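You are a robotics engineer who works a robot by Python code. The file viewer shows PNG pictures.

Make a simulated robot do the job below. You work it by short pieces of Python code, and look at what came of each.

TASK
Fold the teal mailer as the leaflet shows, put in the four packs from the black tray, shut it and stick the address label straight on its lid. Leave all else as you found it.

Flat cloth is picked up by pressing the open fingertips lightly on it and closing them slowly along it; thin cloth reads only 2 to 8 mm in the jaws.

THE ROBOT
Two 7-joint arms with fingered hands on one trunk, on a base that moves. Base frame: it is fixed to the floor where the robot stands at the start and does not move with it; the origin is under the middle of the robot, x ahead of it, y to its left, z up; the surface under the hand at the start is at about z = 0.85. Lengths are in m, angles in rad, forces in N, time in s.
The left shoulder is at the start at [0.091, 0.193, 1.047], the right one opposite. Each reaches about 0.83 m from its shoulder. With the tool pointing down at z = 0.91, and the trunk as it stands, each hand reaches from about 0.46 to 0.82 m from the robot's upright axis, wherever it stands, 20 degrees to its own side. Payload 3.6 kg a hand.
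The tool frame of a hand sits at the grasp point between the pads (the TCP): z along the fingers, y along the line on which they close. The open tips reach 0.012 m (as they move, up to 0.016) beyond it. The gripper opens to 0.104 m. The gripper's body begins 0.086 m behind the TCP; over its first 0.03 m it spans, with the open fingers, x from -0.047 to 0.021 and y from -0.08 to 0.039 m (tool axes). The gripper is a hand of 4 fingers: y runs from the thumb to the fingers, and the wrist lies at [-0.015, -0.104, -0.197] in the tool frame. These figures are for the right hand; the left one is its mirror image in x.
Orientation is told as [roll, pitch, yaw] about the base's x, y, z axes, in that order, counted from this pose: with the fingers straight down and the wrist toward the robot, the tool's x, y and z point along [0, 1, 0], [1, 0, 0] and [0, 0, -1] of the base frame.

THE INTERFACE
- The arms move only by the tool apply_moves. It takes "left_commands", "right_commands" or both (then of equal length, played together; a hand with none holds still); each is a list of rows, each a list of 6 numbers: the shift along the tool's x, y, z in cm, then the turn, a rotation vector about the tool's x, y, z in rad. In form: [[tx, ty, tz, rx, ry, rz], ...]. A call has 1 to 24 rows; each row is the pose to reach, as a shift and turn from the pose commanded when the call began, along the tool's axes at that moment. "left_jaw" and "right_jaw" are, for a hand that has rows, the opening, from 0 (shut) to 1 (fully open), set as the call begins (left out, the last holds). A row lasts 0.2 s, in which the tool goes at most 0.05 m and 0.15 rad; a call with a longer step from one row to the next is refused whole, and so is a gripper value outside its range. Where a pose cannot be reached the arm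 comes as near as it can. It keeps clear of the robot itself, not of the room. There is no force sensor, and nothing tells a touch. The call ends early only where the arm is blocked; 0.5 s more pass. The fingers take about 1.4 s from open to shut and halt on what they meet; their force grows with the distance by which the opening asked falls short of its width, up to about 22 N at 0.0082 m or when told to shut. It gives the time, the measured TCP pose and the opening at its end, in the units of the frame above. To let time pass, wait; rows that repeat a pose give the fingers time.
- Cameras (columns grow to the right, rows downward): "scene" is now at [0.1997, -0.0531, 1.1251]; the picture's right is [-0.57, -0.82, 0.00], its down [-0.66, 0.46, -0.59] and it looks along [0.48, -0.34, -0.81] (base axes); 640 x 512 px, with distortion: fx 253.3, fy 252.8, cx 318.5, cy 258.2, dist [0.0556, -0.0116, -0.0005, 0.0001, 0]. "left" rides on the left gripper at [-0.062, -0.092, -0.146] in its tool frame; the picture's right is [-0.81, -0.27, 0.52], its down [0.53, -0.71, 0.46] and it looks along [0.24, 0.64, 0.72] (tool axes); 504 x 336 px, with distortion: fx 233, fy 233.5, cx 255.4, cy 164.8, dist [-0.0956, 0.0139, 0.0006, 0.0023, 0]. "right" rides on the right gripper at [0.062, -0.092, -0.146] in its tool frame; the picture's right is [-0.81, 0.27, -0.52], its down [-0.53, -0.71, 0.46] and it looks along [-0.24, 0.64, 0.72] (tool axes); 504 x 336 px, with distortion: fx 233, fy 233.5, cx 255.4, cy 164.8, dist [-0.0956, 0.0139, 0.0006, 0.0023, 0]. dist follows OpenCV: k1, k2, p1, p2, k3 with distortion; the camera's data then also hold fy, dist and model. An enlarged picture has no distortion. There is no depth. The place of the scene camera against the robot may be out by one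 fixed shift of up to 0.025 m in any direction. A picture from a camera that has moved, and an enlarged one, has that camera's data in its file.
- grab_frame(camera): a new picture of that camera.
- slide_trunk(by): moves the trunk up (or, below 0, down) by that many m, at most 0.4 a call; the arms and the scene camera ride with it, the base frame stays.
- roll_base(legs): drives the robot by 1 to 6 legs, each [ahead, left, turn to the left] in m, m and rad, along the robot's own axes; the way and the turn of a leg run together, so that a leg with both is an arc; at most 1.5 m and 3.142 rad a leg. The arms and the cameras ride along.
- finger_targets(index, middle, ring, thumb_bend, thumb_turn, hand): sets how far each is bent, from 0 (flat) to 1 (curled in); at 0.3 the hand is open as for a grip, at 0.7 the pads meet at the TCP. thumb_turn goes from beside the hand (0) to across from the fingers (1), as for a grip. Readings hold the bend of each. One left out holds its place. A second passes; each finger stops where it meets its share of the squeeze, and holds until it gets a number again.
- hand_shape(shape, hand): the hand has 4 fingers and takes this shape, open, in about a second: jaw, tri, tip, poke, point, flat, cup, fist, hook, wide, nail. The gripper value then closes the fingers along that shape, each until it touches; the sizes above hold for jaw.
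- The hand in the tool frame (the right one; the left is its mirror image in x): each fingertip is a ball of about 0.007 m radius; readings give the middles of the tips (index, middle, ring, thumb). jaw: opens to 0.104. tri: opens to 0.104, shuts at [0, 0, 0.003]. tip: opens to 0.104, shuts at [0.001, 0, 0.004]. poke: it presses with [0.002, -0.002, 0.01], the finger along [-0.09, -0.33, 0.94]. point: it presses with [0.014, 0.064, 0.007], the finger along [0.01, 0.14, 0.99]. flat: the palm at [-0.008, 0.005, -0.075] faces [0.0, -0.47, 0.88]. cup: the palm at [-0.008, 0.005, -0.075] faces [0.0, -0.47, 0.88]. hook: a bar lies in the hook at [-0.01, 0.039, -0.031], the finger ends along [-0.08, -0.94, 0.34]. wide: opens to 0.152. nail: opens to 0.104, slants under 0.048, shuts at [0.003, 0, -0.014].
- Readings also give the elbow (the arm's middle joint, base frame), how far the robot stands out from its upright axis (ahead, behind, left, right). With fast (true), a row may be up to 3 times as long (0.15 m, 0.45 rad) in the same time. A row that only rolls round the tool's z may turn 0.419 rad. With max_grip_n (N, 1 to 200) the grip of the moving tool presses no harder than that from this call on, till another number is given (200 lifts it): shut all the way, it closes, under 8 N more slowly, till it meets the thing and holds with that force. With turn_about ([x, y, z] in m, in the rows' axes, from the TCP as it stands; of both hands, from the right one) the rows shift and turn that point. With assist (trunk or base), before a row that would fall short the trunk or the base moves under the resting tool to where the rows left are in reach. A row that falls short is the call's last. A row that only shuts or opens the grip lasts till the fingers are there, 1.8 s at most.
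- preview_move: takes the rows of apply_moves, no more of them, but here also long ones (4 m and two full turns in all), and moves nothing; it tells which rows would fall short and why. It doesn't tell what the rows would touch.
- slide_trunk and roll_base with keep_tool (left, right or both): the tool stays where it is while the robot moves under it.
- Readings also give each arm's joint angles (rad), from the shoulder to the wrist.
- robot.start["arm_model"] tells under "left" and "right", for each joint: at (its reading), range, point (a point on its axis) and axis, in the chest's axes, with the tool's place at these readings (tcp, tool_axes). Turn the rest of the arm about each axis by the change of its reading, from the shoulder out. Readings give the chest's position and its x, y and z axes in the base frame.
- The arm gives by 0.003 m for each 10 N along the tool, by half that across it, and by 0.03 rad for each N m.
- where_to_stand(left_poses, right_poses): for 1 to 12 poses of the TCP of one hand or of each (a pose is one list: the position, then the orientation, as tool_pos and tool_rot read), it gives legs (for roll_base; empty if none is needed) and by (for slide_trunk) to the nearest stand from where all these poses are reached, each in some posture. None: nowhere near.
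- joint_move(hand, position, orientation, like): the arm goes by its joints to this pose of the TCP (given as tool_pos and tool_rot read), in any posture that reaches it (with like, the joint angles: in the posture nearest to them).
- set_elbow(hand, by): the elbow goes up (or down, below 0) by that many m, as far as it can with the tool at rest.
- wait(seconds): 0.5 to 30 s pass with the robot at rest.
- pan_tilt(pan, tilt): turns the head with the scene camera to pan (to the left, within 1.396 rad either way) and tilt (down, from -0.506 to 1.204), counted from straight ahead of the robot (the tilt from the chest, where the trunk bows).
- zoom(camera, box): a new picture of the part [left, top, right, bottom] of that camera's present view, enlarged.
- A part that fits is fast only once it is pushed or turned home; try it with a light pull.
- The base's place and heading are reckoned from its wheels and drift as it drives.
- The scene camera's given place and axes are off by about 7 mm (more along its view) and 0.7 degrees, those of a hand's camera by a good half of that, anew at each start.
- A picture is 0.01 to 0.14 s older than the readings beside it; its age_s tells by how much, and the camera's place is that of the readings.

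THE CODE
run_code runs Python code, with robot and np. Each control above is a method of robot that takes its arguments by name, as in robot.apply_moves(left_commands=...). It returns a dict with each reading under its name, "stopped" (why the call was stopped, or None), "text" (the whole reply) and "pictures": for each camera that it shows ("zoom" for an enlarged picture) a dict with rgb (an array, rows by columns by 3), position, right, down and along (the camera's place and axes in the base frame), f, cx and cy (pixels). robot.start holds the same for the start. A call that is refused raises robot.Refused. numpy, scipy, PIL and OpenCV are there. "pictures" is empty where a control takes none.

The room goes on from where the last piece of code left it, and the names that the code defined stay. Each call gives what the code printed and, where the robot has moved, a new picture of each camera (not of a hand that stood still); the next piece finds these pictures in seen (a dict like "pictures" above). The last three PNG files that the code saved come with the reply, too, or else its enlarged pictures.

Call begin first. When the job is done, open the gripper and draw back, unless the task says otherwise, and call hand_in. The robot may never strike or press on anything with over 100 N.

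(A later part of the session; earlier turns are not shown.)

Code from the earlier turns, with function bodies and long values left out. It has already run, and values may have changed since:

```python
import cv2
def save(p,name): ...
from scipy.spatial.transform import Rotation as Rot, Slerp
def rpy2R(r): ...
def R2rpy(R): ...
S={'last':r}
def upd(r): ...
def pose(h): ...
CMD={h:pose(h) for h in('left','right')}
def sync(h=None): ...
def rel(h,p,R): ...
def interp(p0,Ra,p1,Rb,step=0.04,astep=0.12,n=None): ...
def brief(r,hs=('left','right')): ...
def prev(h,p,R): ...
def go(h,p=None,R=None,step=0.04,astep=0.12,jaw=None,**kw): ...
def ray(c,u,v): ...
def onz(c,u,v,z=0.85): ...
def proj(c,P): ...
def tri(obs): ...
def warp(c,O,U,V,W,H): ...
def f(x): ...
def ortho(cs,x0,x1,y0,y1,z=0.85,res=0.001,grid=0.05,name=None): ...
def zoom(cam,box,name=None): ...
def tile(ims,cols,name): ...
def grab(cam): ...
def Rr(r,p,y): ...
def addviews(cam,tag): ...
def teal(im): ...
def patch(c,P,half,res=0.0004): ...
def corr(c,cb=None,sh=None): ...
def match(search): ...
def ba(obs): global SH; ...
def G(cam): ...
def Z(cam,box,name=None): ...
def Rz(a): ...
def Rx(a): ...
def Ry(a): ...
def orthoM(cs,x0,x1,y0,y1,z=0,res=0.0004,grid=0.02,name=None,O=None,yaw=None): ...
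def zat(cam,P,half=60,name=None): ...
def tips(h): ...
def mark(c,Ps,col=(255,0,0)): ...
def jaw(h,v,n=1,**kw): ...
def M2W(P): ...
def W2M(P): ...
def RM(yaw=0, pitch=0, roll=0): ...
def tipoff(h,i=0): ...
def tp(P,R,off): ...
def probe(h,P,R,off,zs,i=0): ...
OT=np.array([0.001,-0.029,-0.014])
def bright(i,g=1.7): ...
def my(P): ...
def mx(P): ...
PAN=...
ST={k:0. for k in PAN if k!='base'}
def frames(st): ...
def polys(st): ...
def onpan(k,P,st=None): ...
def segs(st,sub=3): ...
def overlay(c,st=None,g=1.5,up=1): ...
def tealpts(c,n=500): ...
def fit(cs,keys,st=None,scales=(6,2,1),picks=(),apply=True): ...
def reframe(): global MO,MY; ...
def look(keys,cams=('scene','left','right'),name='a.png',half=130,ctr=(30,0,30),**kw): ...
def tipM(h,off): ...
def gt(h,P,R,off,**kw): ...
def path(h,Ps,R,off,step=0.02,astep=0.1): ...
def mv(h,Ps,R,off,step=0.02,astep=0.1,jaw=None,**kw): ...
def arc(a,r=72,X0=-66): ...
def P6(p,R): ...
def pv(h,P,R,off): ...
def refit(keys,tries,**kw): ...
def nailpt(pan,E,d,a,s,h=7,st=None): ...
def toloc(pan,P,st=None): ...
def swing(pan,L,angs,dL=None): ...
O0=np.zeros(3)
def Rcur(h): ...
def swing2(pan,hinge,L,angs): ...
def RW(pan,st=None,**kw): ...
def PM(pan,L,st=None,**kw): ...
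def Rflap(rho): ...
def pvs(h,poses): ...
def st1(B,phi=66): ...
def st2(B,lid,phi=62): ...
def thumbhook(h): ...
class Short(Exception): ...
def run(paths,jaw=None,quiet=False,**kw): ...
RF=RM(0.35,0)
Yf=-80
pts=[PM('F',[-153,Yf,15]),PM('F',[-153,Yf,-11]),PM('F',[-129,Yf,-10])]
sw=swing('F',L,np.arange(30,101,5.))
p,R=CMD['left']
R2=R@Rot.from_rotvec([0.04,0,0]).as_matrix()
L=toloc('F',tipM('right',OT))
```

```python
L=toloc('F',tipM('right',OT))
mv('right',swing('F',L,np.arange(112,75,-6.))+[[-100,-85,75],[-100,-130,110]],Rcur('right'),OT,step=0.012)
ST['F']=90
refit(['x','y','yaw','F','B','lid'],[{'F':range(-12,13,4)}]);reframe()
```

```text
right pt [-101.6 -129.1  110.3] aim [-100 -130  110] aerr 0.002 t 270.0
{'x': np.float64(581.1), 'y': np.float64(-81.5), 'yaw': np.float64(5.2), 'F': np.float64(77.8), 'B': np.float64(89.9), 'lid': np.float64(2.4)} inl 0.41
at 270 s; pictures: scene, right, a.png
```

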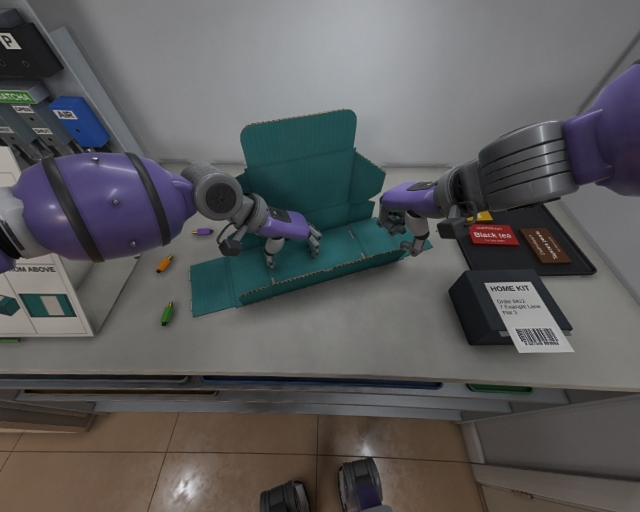

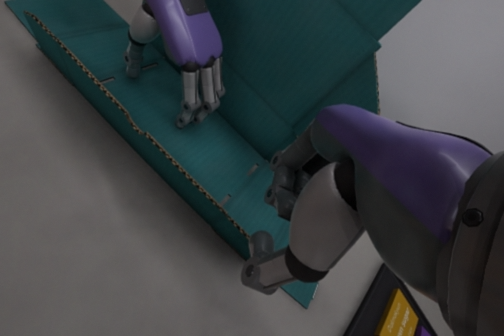

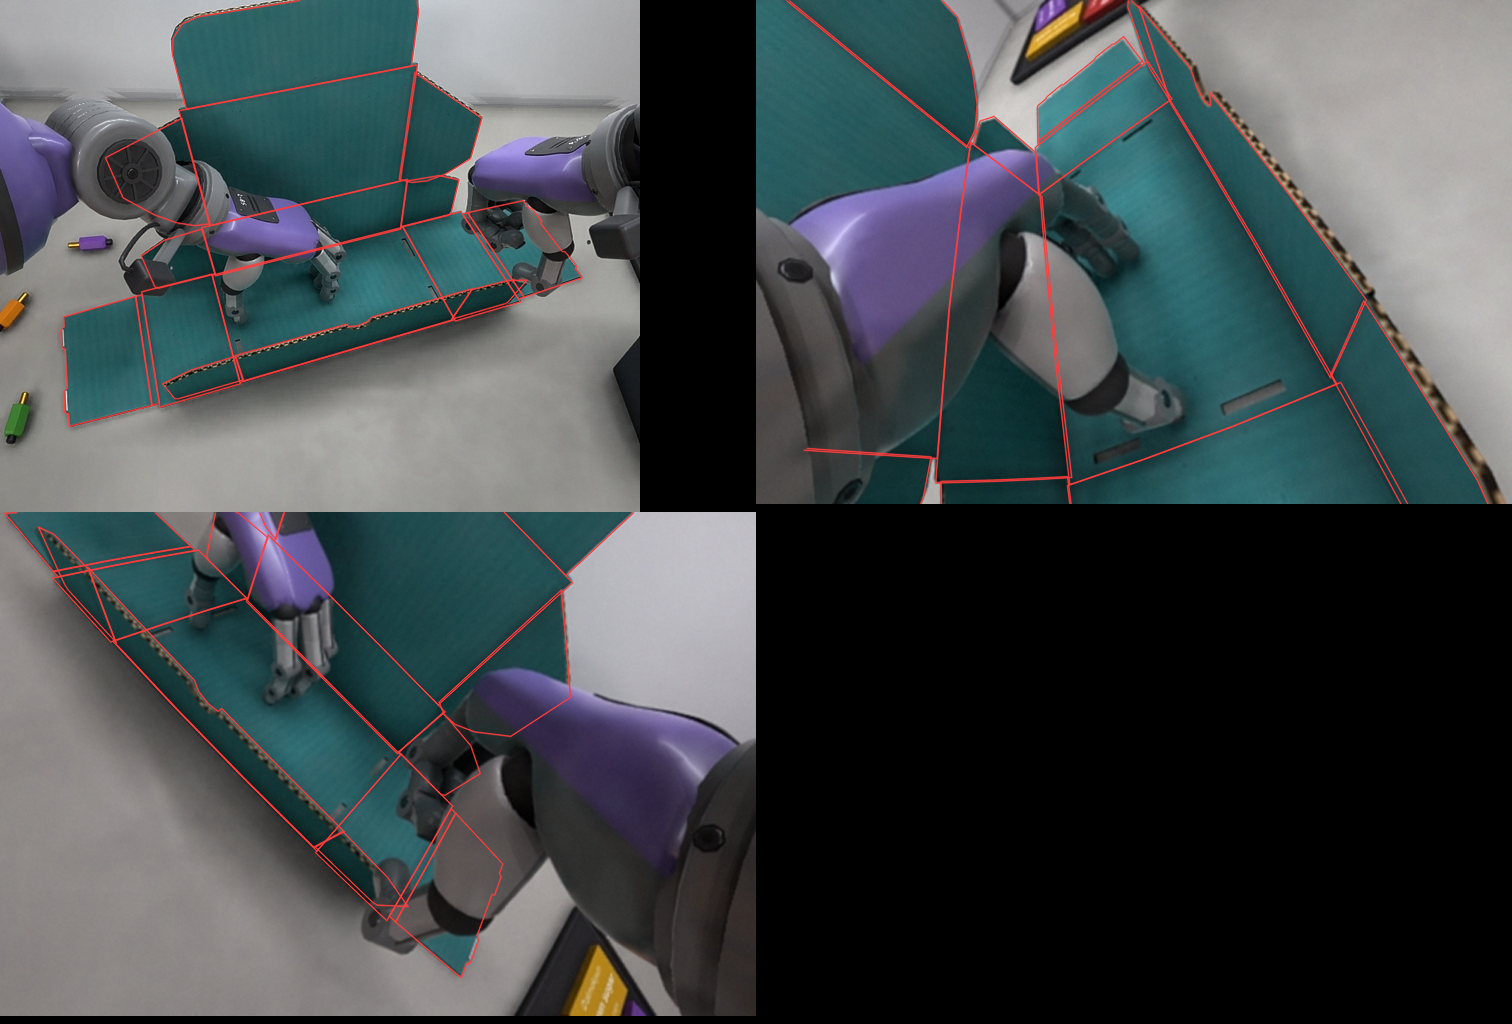

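```python
RF=Rcur('right')
L=np.array([-129,-70,-7.])
mv('right',[[-110,-90,85]]+swing('F',L,[62,70,78,86,94,102,108,113,117,120]),RF,OT,step=0.012)
upd(robot.wait(seconds=6))
ST['F']=118
refit(['x','y','yaw','F','ry'],[{'F':range(-8,9,4)}],name='b.png');reframe()
L=toloc('F',tipM('right',OT))
mv('right',swing('F',L,np.arange(112,69,-6.))+[[-110,-85,80],[-100,-130,110]],RF,OT,step=0.012)
ST['F']=85;ST['ry']=0
refit(['x','y','yaw','F','B','lid'],[{'F':range(-12,13,4)}]);reframe()
```

```text
right pt [-41.1 -69.7  56.7] aim [-39.7 -70.   57.4] aerr 0.001 t 273.9
{'x': np.float64(580.1), 'y': np.float64(-81.7), 'yaw': np.float64(4.9), 'F': np.float64(123.1), 'ry': np.float64(0.3)} inl 0.34
right pt [-100.2 -130.1  110.8] aim [-100 -130  110] aerr 0.002 t 283.9
{'x': np.float64(581.3), 'y': np.float64(-85.8), 'yaw': np.float64(5.3), 'F': np.float64(85.1), 'B': np.float64(90.0), 'lid': np.float64(1.7)} inl 0.34
at 284 s; pictures: scene, b.png, a.png
```

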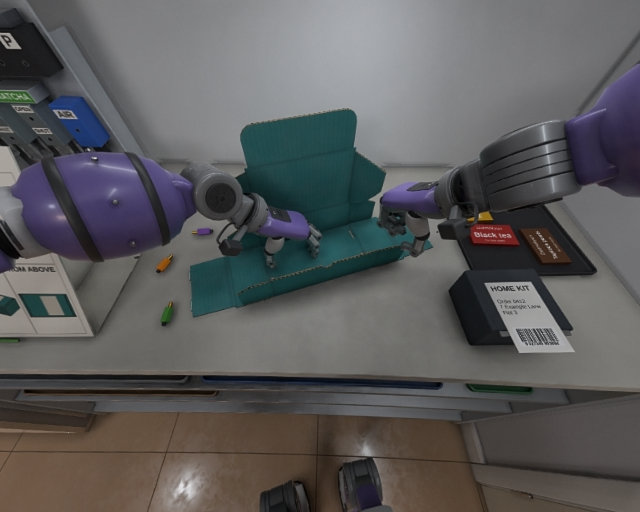

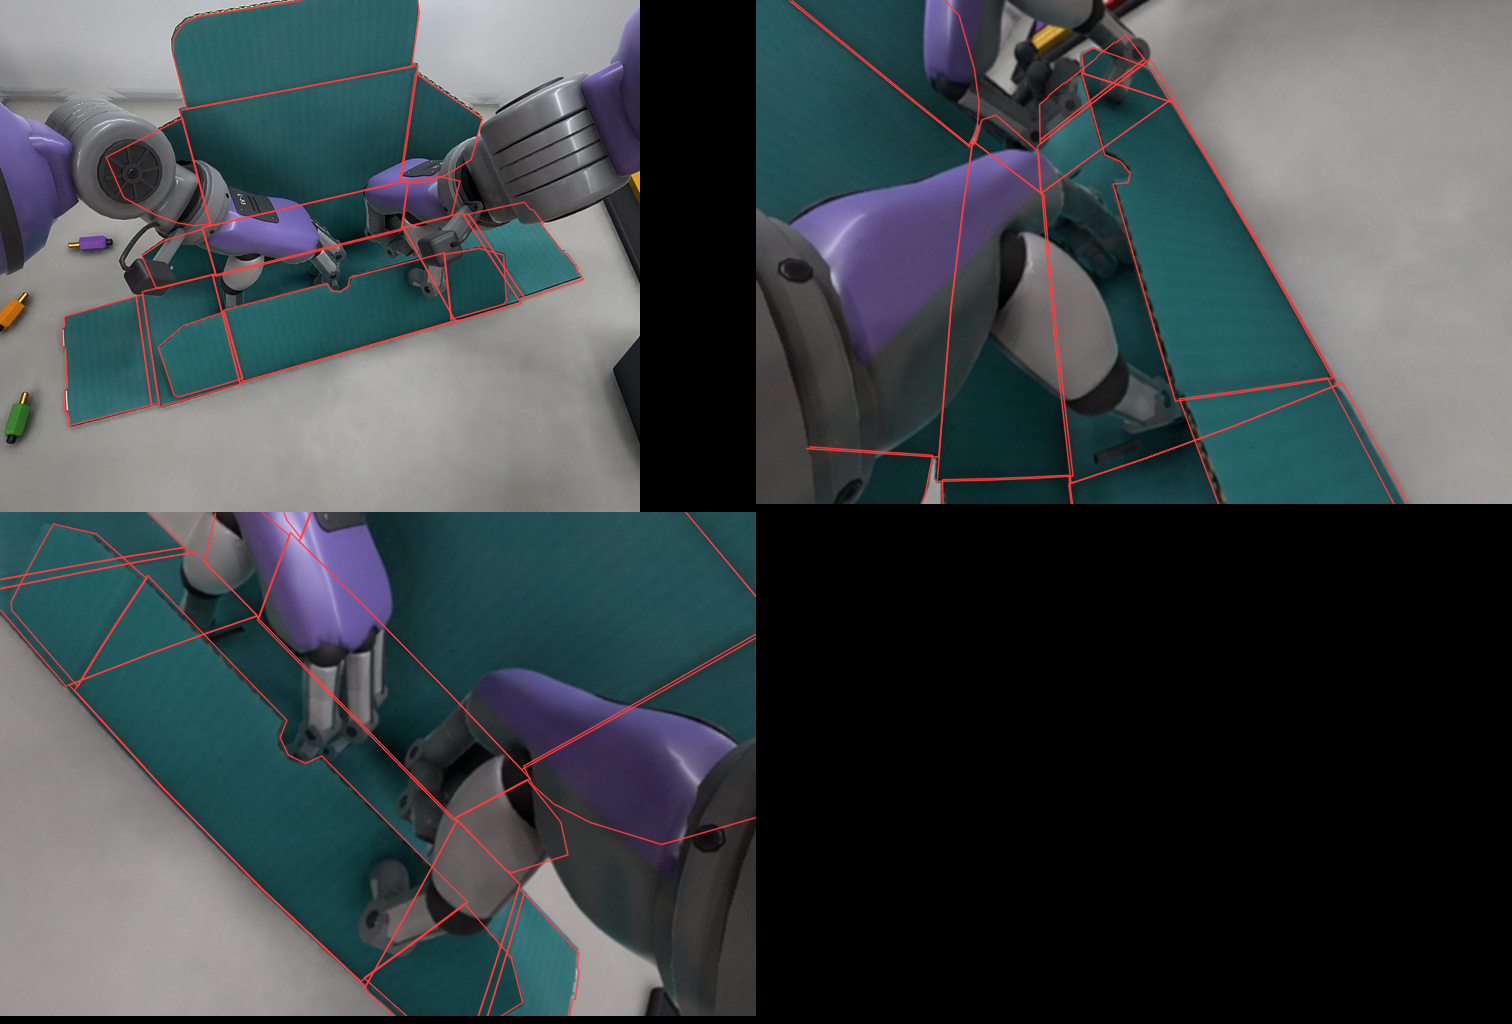

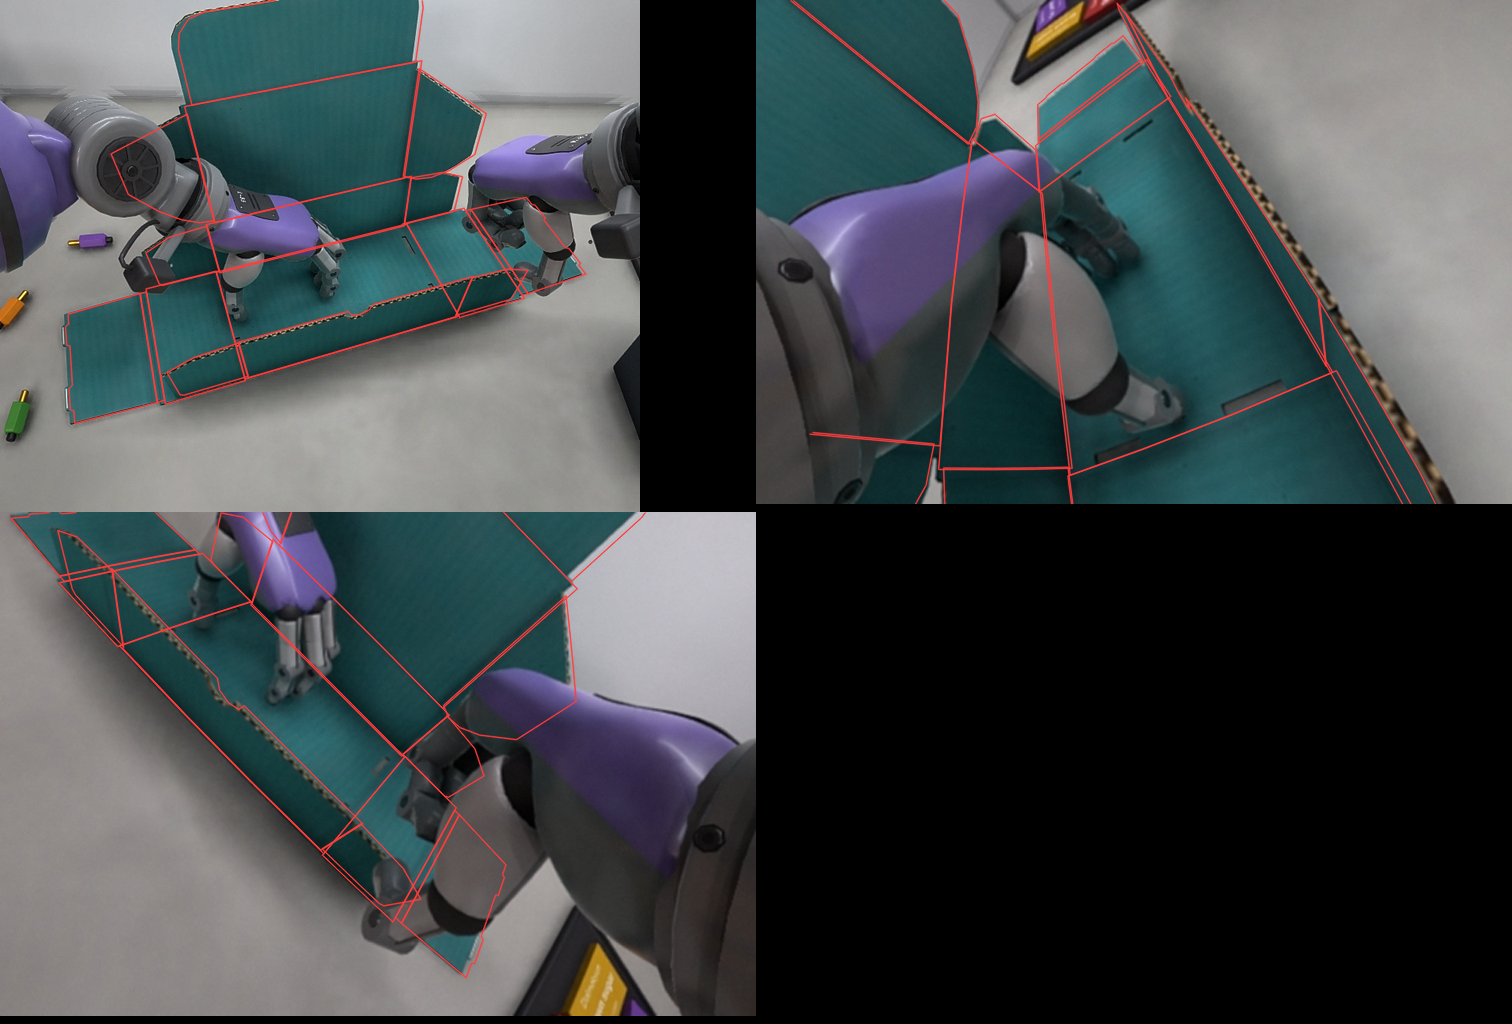

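```python
TH=2.0
PL={k:np.c_[np.array(v[3],float),np.zeros(len(v[3]))]/1000 for k,v in PAN.items()}
def segs_c(T,c,sub=2):
    A=[];B=[]
    for k,(R,t) in T.items():
        P=PL[k]@R.T+t
        if R[:,2]@(np.array(c['position'])-P[0])<0: P=P-R[:,2]*TH/1000
        Q=np.roll(P,-1,0)
        for i in range(sub): A.append(P+(Q-P)*i/sub);B.append(P+(Q-P)*(i+1)/sub)
    return np.vstack(A),np.vstack(B)
def resid(s,cs,pts):
    T=frames(s);e=[]
    for c,P in zip(cs,pts):
        if len(P)==0: continue
        A,B=segs_c(T,c);a=proj(c,A);b=proj(c,B);ok=np.isfinite(a).all(1)&np.isfinite(b).all(1);a=a[ok];b=b[ok]
        if len(a)==0: continue
        d=b-a;w=P[:,None]-a[None];t=np.clip((w*d).sum(-1)/((d*d).sum(-1)+1e-9),0,1)
        v=w-t[...,None]*d;D=np.linalg.norm(v,axis=-1);j=D.argmin(1);i=np.arange(len(P))
        sg=np.sign(v[i,j]@np.array([0.8321,0.5547]))
        e.append(sg*D[i,j]*(250/c['f'])**0.7)
    return np.concatenate(e)
def fit(cs,keys,st=None,scales=(4,1.5,0.7),apply=True):
    st=dict(st or ST);pts=[tealpts(c) for c in cs]
    x0=x=np.array([st[k] for k in keys],float)
    def f(x):
        s=dict(st);s.update(zip(keys,x));return resid(s,cs,pts)
    for sc in scales:
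        for it in range(7):
            e=f(x);J=np.stack([(f(x+0.02*v)-e)/0.02 for v in np.eye(len(x))],1)
            good=np.abs(J).max(1)<15
            w=good/(1+(e/sc)**2)**1.5
            H=J.T@(J*w[:,None])+np.eye(len(x))*0.05
            dx=-np.linalg.solve(H,J.T@(w*e)+0.002*(x-x0));dx=np.clip(dx,-5,5);x=x+dx
            if np.abs(dx).max()<0.03: break
    st.update(zip(keys,map(float,x)));sd=np.sqrt(np.diag(np.linalg.inv(H)))*1.5
    print(' '.join('%s=%.1f(%.1f)'%(k,st[k],s) for k,s in zip(keys,sd)),'inl %.2f'%(np.abs(e)<1).mean())
    if apply: ST.update(st)
    return st
def overlay(c,st=None,g=1.5,up=1):
    im=bright(c,g)
    if up!=1: im=cv2.resize(im,None,fx=up,fy=up,interpolation=cv2.INTER_CUBIC)
    A,B=segs_c(frames(st or ST),c,3);a=(proj(c,A)+.5)*up-.5;b=(proj(c,B)+.5)*up-.5
    o=im.copy()
    for p,q in zip(a,b):
        if np.isfinite(p).all() and np.isfinite(q).all() and np.abs(np.r_[p,q]).max()<5000:
            cv2.line(o,tuple(np.round(p*16).astype(int)),tuple(np.round(q*16).astype(int)),(255,60,60),1,cv2.LINE_AA,4)
    return cv2.addWeighted(o,0.6,im,0.4,0)
import itertools
def refit(keys,tries=(),name='a.png',half=130,ctr=(20,0,50),cams=('scene','left','right')):
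    cs=[zat('scene',M2W(ctr),half) if k=='scene' else G(k) for k in cams];S['cs']=cs
    pts=[tealpts(c,250) for c in cs]
    score=lambda s:np.log1p((resid(s,cs,pts)/2)**2).mean()
    st=dict(ST)
    for grp in tries:
        st=min((dict(st,**{k:st[k]+v for k,v in zip(grp,vs)}) for vs in itertools.product(*grp.values())),key=score)
    if keys: fit(cs,keys,st=st,scales=(3,1.5,0.7))
    if name: tile([overlay(c,up=1 if c['cam']=='scene' else 1.5) for c in cs],2,name)
refit(['x','y','z','yaw','F','B','lid','dR']);reframe()
```

```text
x=584.0(0.2) y=-86.3(0.2) z=848.4(0.2) yaw=5.4(0.0) F=83.0(0.2) B=89.1(0.4) lid=1.8(0.7) dR=52.3(1.1) inl 0.38
at 284 s; pictures: a.png
```

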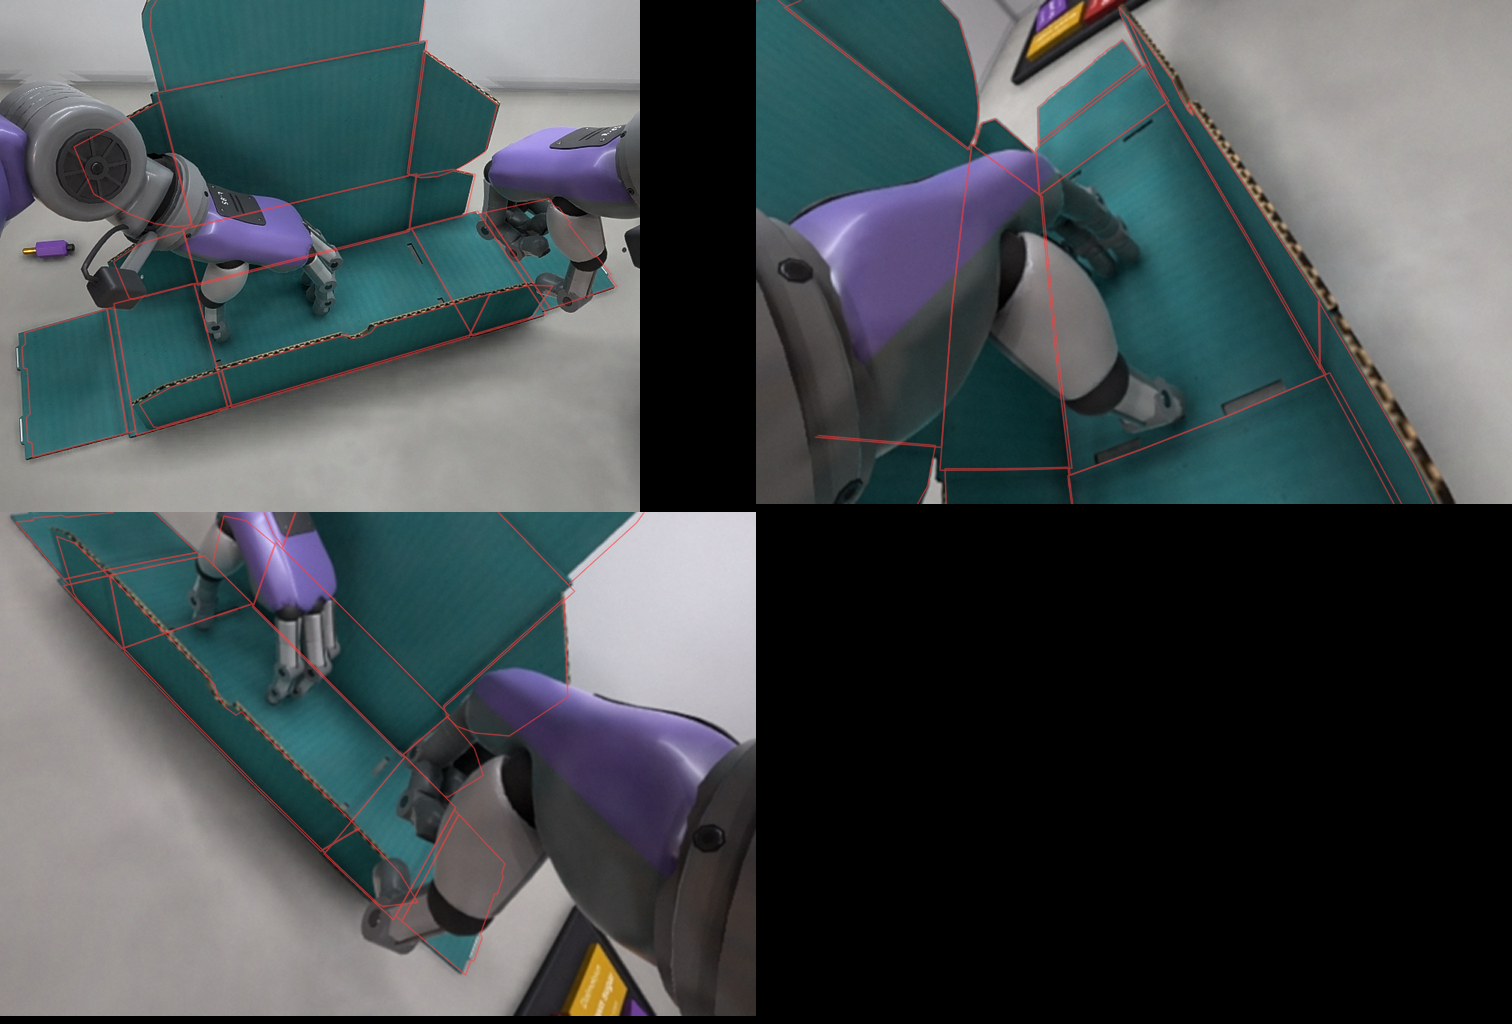

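```python
EXTRA=[np.array([(sx*21.5,sy*99,0),(sx*48.5,sy*99,0),(sx*48.5,sy*103.5,0),(sx*21.5,sy*103.5,0)])/1000 for sx in(1,-1) for sy in(1,-1)]
def segs_c(T,c,sub=2):
    A=[];B=[]
    for k,(R,t) in T.items():
        P=PL[k]@R.T+t
        if R[:,2]@(np.array(c['position'])-P[0])<0: P=P-R[:,2]*TH/1000
        Q=np.roll(P,-1,0)
        for i in range(sub): A.append(P+(Q-P)*i/sub);B.append(P+(Q-P)*(i+1)/sub)
    R,t=T['base']
    for E_ in EXTRA:
        P=E_@R.T+t;A.append(P);B.append(np.roll(P,-1,0))
    return np.vstack(A),np.vstack(B)
ST.update(x=581,y=-81.7,z=851,dR=46)
refit(['x','y','z','yaw','F','B','lid','dR']);reframe()
```

```text
x=582.1(0.2) y=-81.8(0.1) z=851.4(0.2) yaw=5.4(0.0) F=84.4(0.2) B=90.6(0.3) lid=1.6(0.6) dR=47.6(1.0) inl 0.43
at 284 s; pictures: a.png
```

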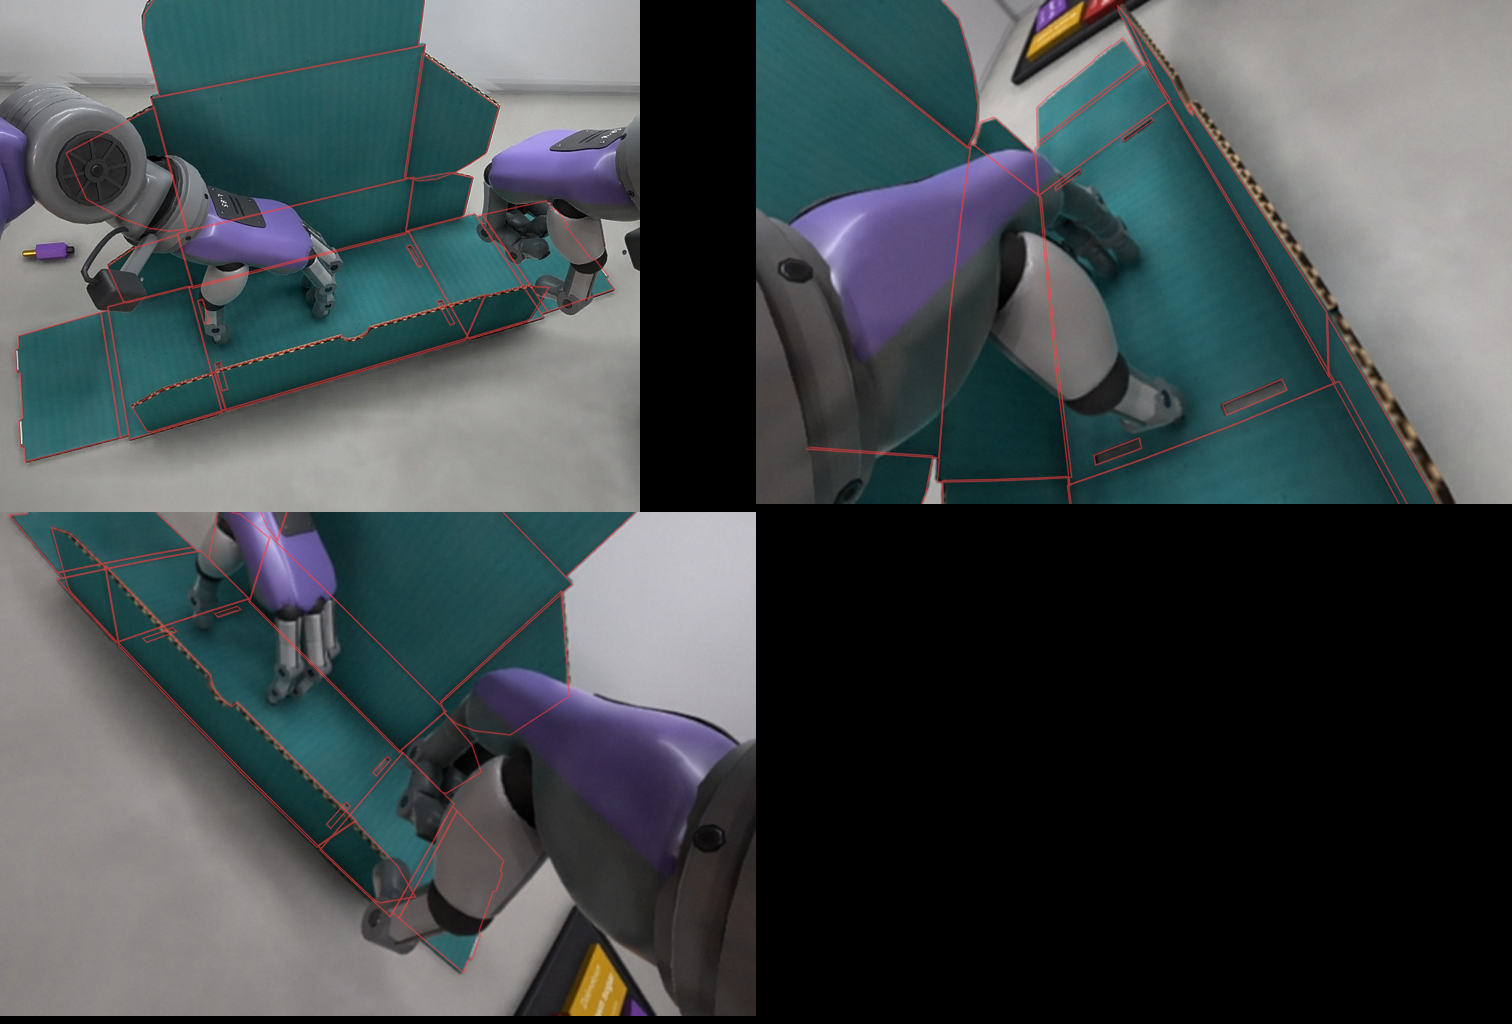

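```python
L=np.array([-129,-70,-7.])
mv('right',[[-110,-90,85]]+swing('F',L,[66,74,82,90,98,106,112,117,121,124.5]),RF,OT,step=0.012)
upd(robot.wait(seconds=3))
mv('right',swing('F',L,np.arange(118,69,-6.))+[[-110,-85,80],[-100,-130,110]],RF,OT,step=0.012)
ST['F']=89
refit(['x','y','yaw','F','B','lid'],[{'F':range(-6,7,3)}]);reframe()
```

```text
right pt [-37.3 -70.9  57. ] aim [-35.3 -70.   55.2] aerr 0.001 t 287.5
right pt [-100.1 -128.8  109. ] aim [-100 -130  110] aerr 0.003 t 294.4
x=581.5(0.1) y=-82.0(0.1) yaw=5.4(0.0) F=88.9(0.1) B=90.1(0.3) lid=2.1(0.5) inl 0.45
at 294 s; pictures: scene, right, a.png
```

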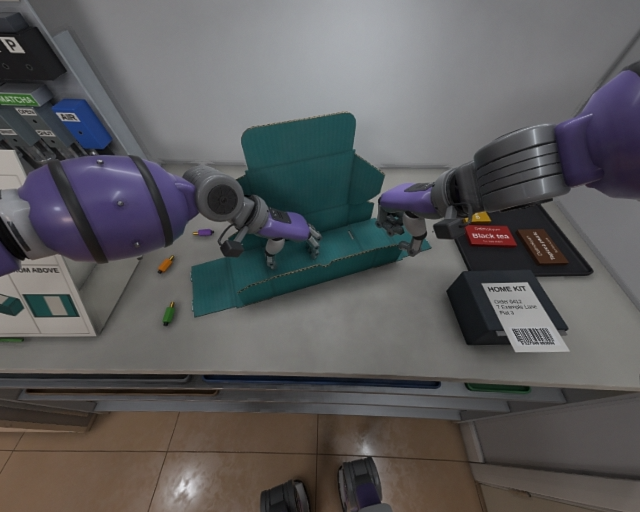

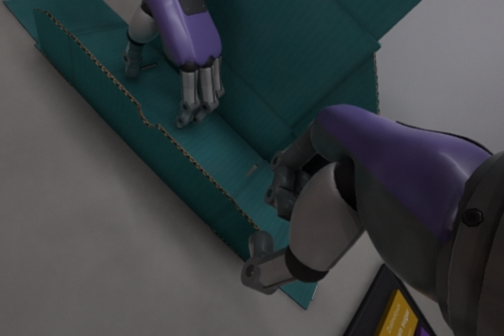

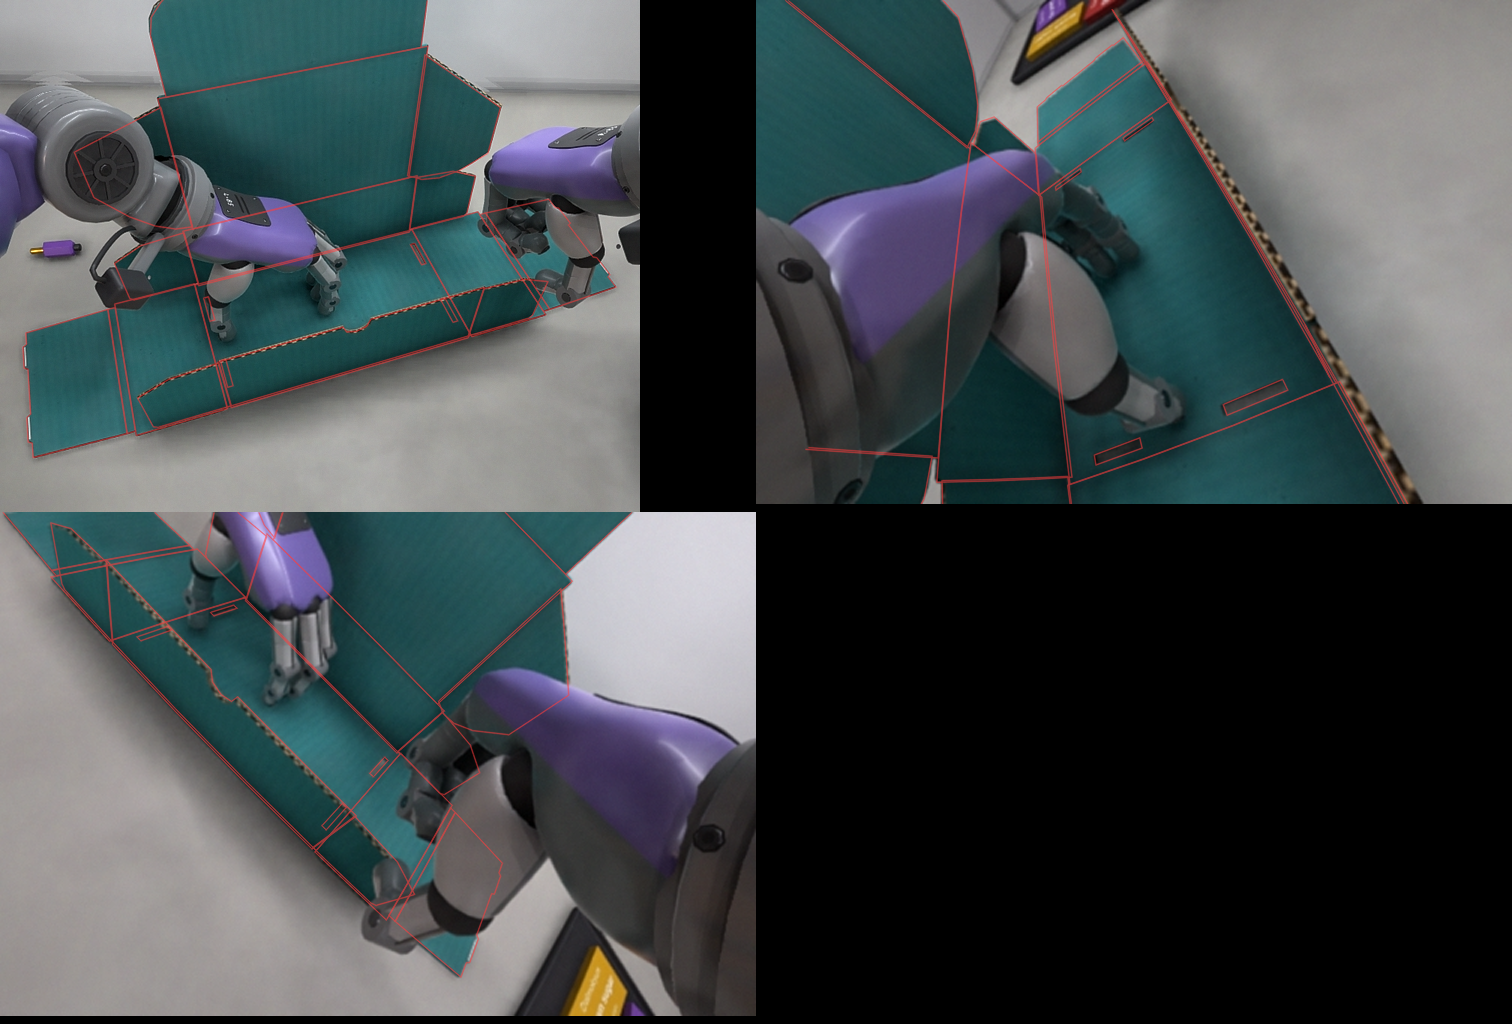

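```python
def longpoint(h):
    upd(robot.hand_shape(shape='point',hand=h));upd(robot.finger_targets(index=0.0,hand=h));r=upd(robot.wait(seconds=0.5));print(r[h+'_fingertips'],r[h+'_bend'])
mv('right',[[-60,-230,130]],RM(1.2,0),O0)
longpoint('right')
OX=tipoff('right').copy()
def earpt(pan,a,z=24,r=48,n=8):
    sg=1 if pan[-1]=='L' else -1;fx=-1 if pan[1]=='F' else 1
    return PM(pan,[fx*(66+z),sg*(104.5+r),-1-n],**{pan:a})
aa=np.arange(-10,136,10.)
fr=[earpt('eFR',a) for a in aa];br=[earpt('eBR',a) for a in aa]
Rfr=[RM(1.45,0)]*len(aa);Rbr=[RM(np.interp(a,[0,70],[1.1,1.45]),0) for a in aa]
print(np.round(fr[::3]),np.round(br[::3]))
print(pvs('right',[tp(P,R,OX) for P,R in zip(fr,Rfr)]))
print(pvs('right',[tp(P,R,OX) for P,R in zip(br,Rbr)]))
```

```text
right pt [ -63.1 -230.5  131.2] aim [ -60 -230  130] aerr 0.005 t 296.8
[[0.0103, 0.0899, -0.0177], [-0.0095, -0.0072, -0.0569], [-0.0255, -0.01, -0.0631], [0.0179, 0.0315, -0.0265]] [0.05, 1.0, 1.0, 1.0, 0.87]
[[ -83. -150.   24.]
 [ -58. -152.   24.]
 [ -35. -141.   24.]
 [ -21. -121.   25.]
 [ -19.  -96.   25.]] [[  82. -150.   24.]
 [  57. -152.   24.]
 [  34. -141.   24.]
 [  20. -121.   24.]
 [  18.  -96.   24.]]
every row is in reach
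every row is in reach
at 300 s; pictures: scene, right
```

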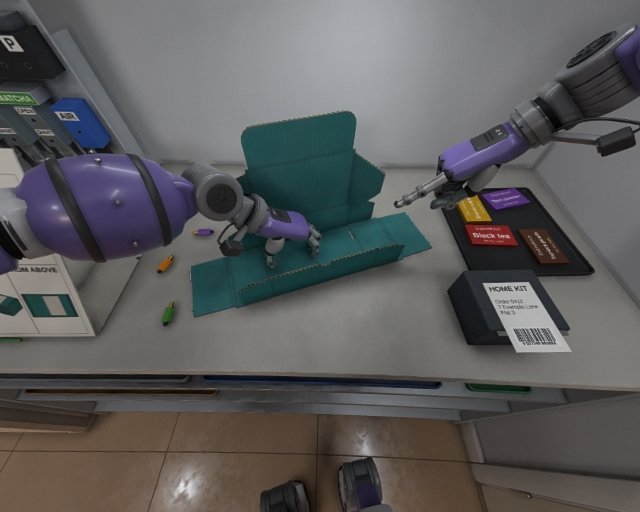

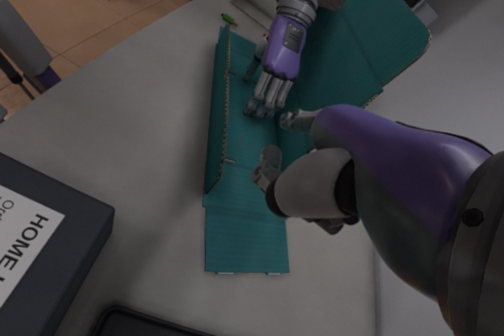

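```python
mv('right',[[-88,-160,90],[-88,-155,24]],Rfr[0],OX,step=0.015)
mv('right',fr,Rfr,OX,step=0.012)
ST['eFR']=130
refit(['x','y','yaw','F','eFR'],[{'eFR':range(-12,13,4)}],name='b.png',half=90,ctr=(0,-60,40));reframe()
mv('right',[earpt('eFR',a) for a in (120,105,90,75)]+[[-10,-150,26],[-10,-185,40]],Rfr[0],OX,step=0.012)
ST['eFR']=92
refit(['x','y','yaw','F','eFR'],[{'eFR':range(-16,17,4)}],half=90,ctr=(0,-60,40));reframe()
```

```text
right pt [ -87.  -153.8   24.7] aim [ -88 -155   24] aerr 0.008 t 302.8
right pt [-23.1 -87.6  37.2] aim [-24.6 -79.8  24.7] aerr 0.052 t 306.3
x=582.2(0.2) y=-81.2(0.2) yaw=5.7(0.1) F=87.5(0.3) eFR=126.5(0.6) inl 0.10
right pt [ -11.1 -185.9   40.2] aim [ -10 -185   40] aerr 0.002 t 310.3
x=590.2(0.2) y=-81.6(0.3) yaw=7.0(0.1) F=82.2(0.3) eFR=59.6(0.9) inl 0.13
at 310 s; pictures: scene, right, b.png, a.png
```

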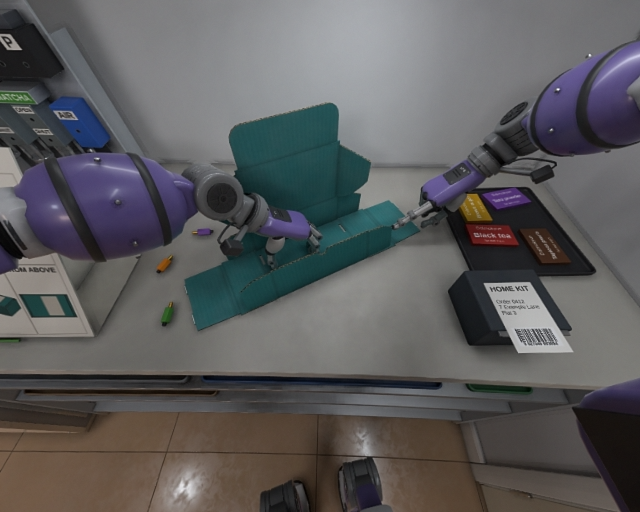

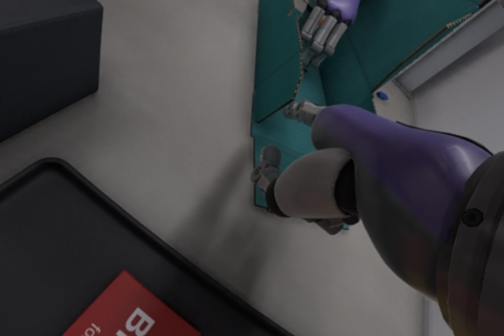

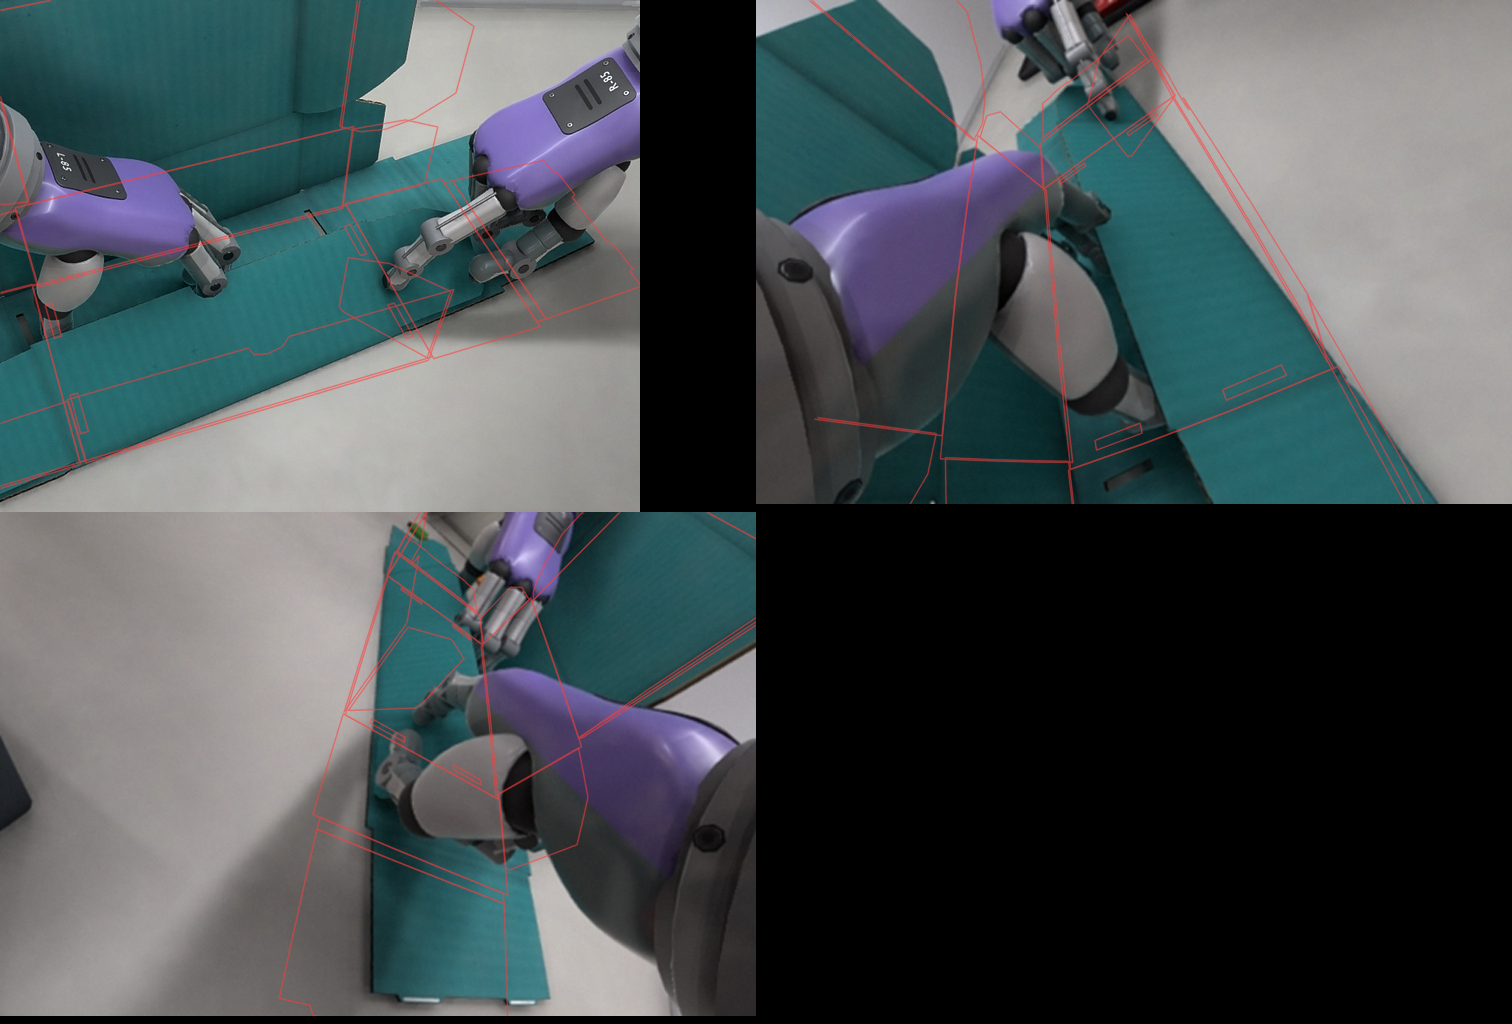

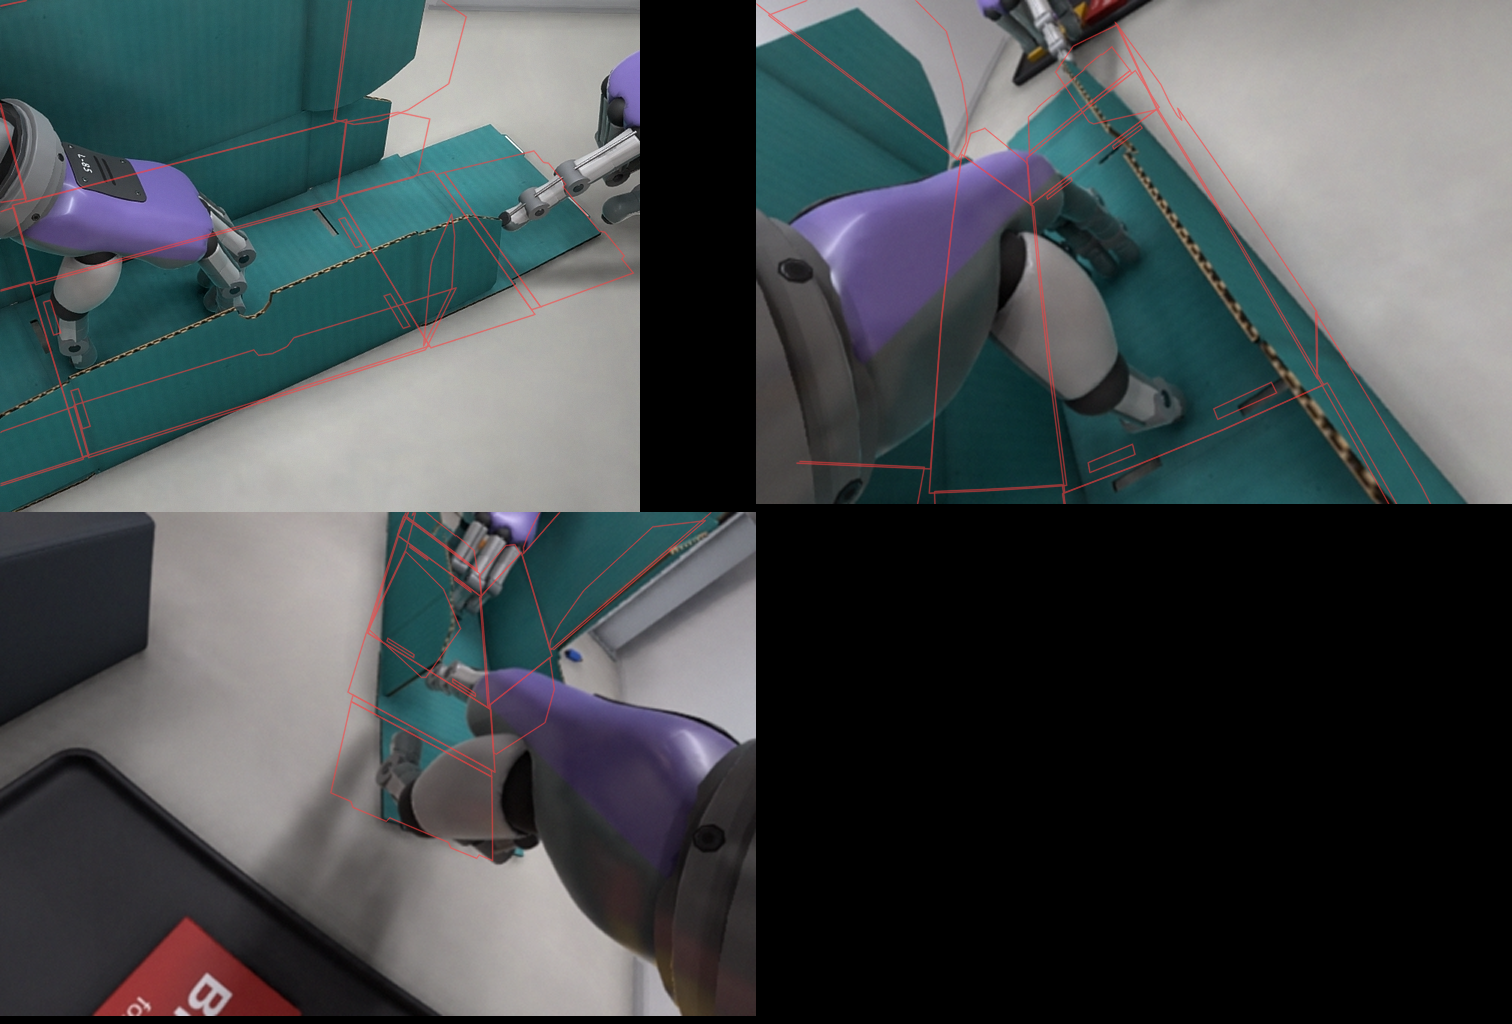

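```python
p=tipM('right',OX)
mv('right',[p+[-15,-25,10],p+[-30,-40,80]],Rcur('right'),OX,step=0.012)
ST.update(x=592,y=-72,yaw=15,F=100,eFR=0)
refit(['x','y','yaw','F','eFR','B','lid'],[{'x':range(-12,13,4),'y':range(-12,13,4),'yaw':range(-4,5,2)},{'F':range(-12,13,4),'eFR':range(-10,21,10)}]);reframe()
```

```text
right pt [ -53.7 -222.   119. ] aim [ -52.2 -223.3  120. ] aerr 0.002 t 312.8
x=591.3(0.1) y=-75.4(0.1) yaw=14.3(0.0) F=103.3(0.1) eFR=20.0(1.0) B=90.5(0.3) lid=-1.3(0.5) inl 0.50
at 313 s; pictures: scene, right, a.png
```

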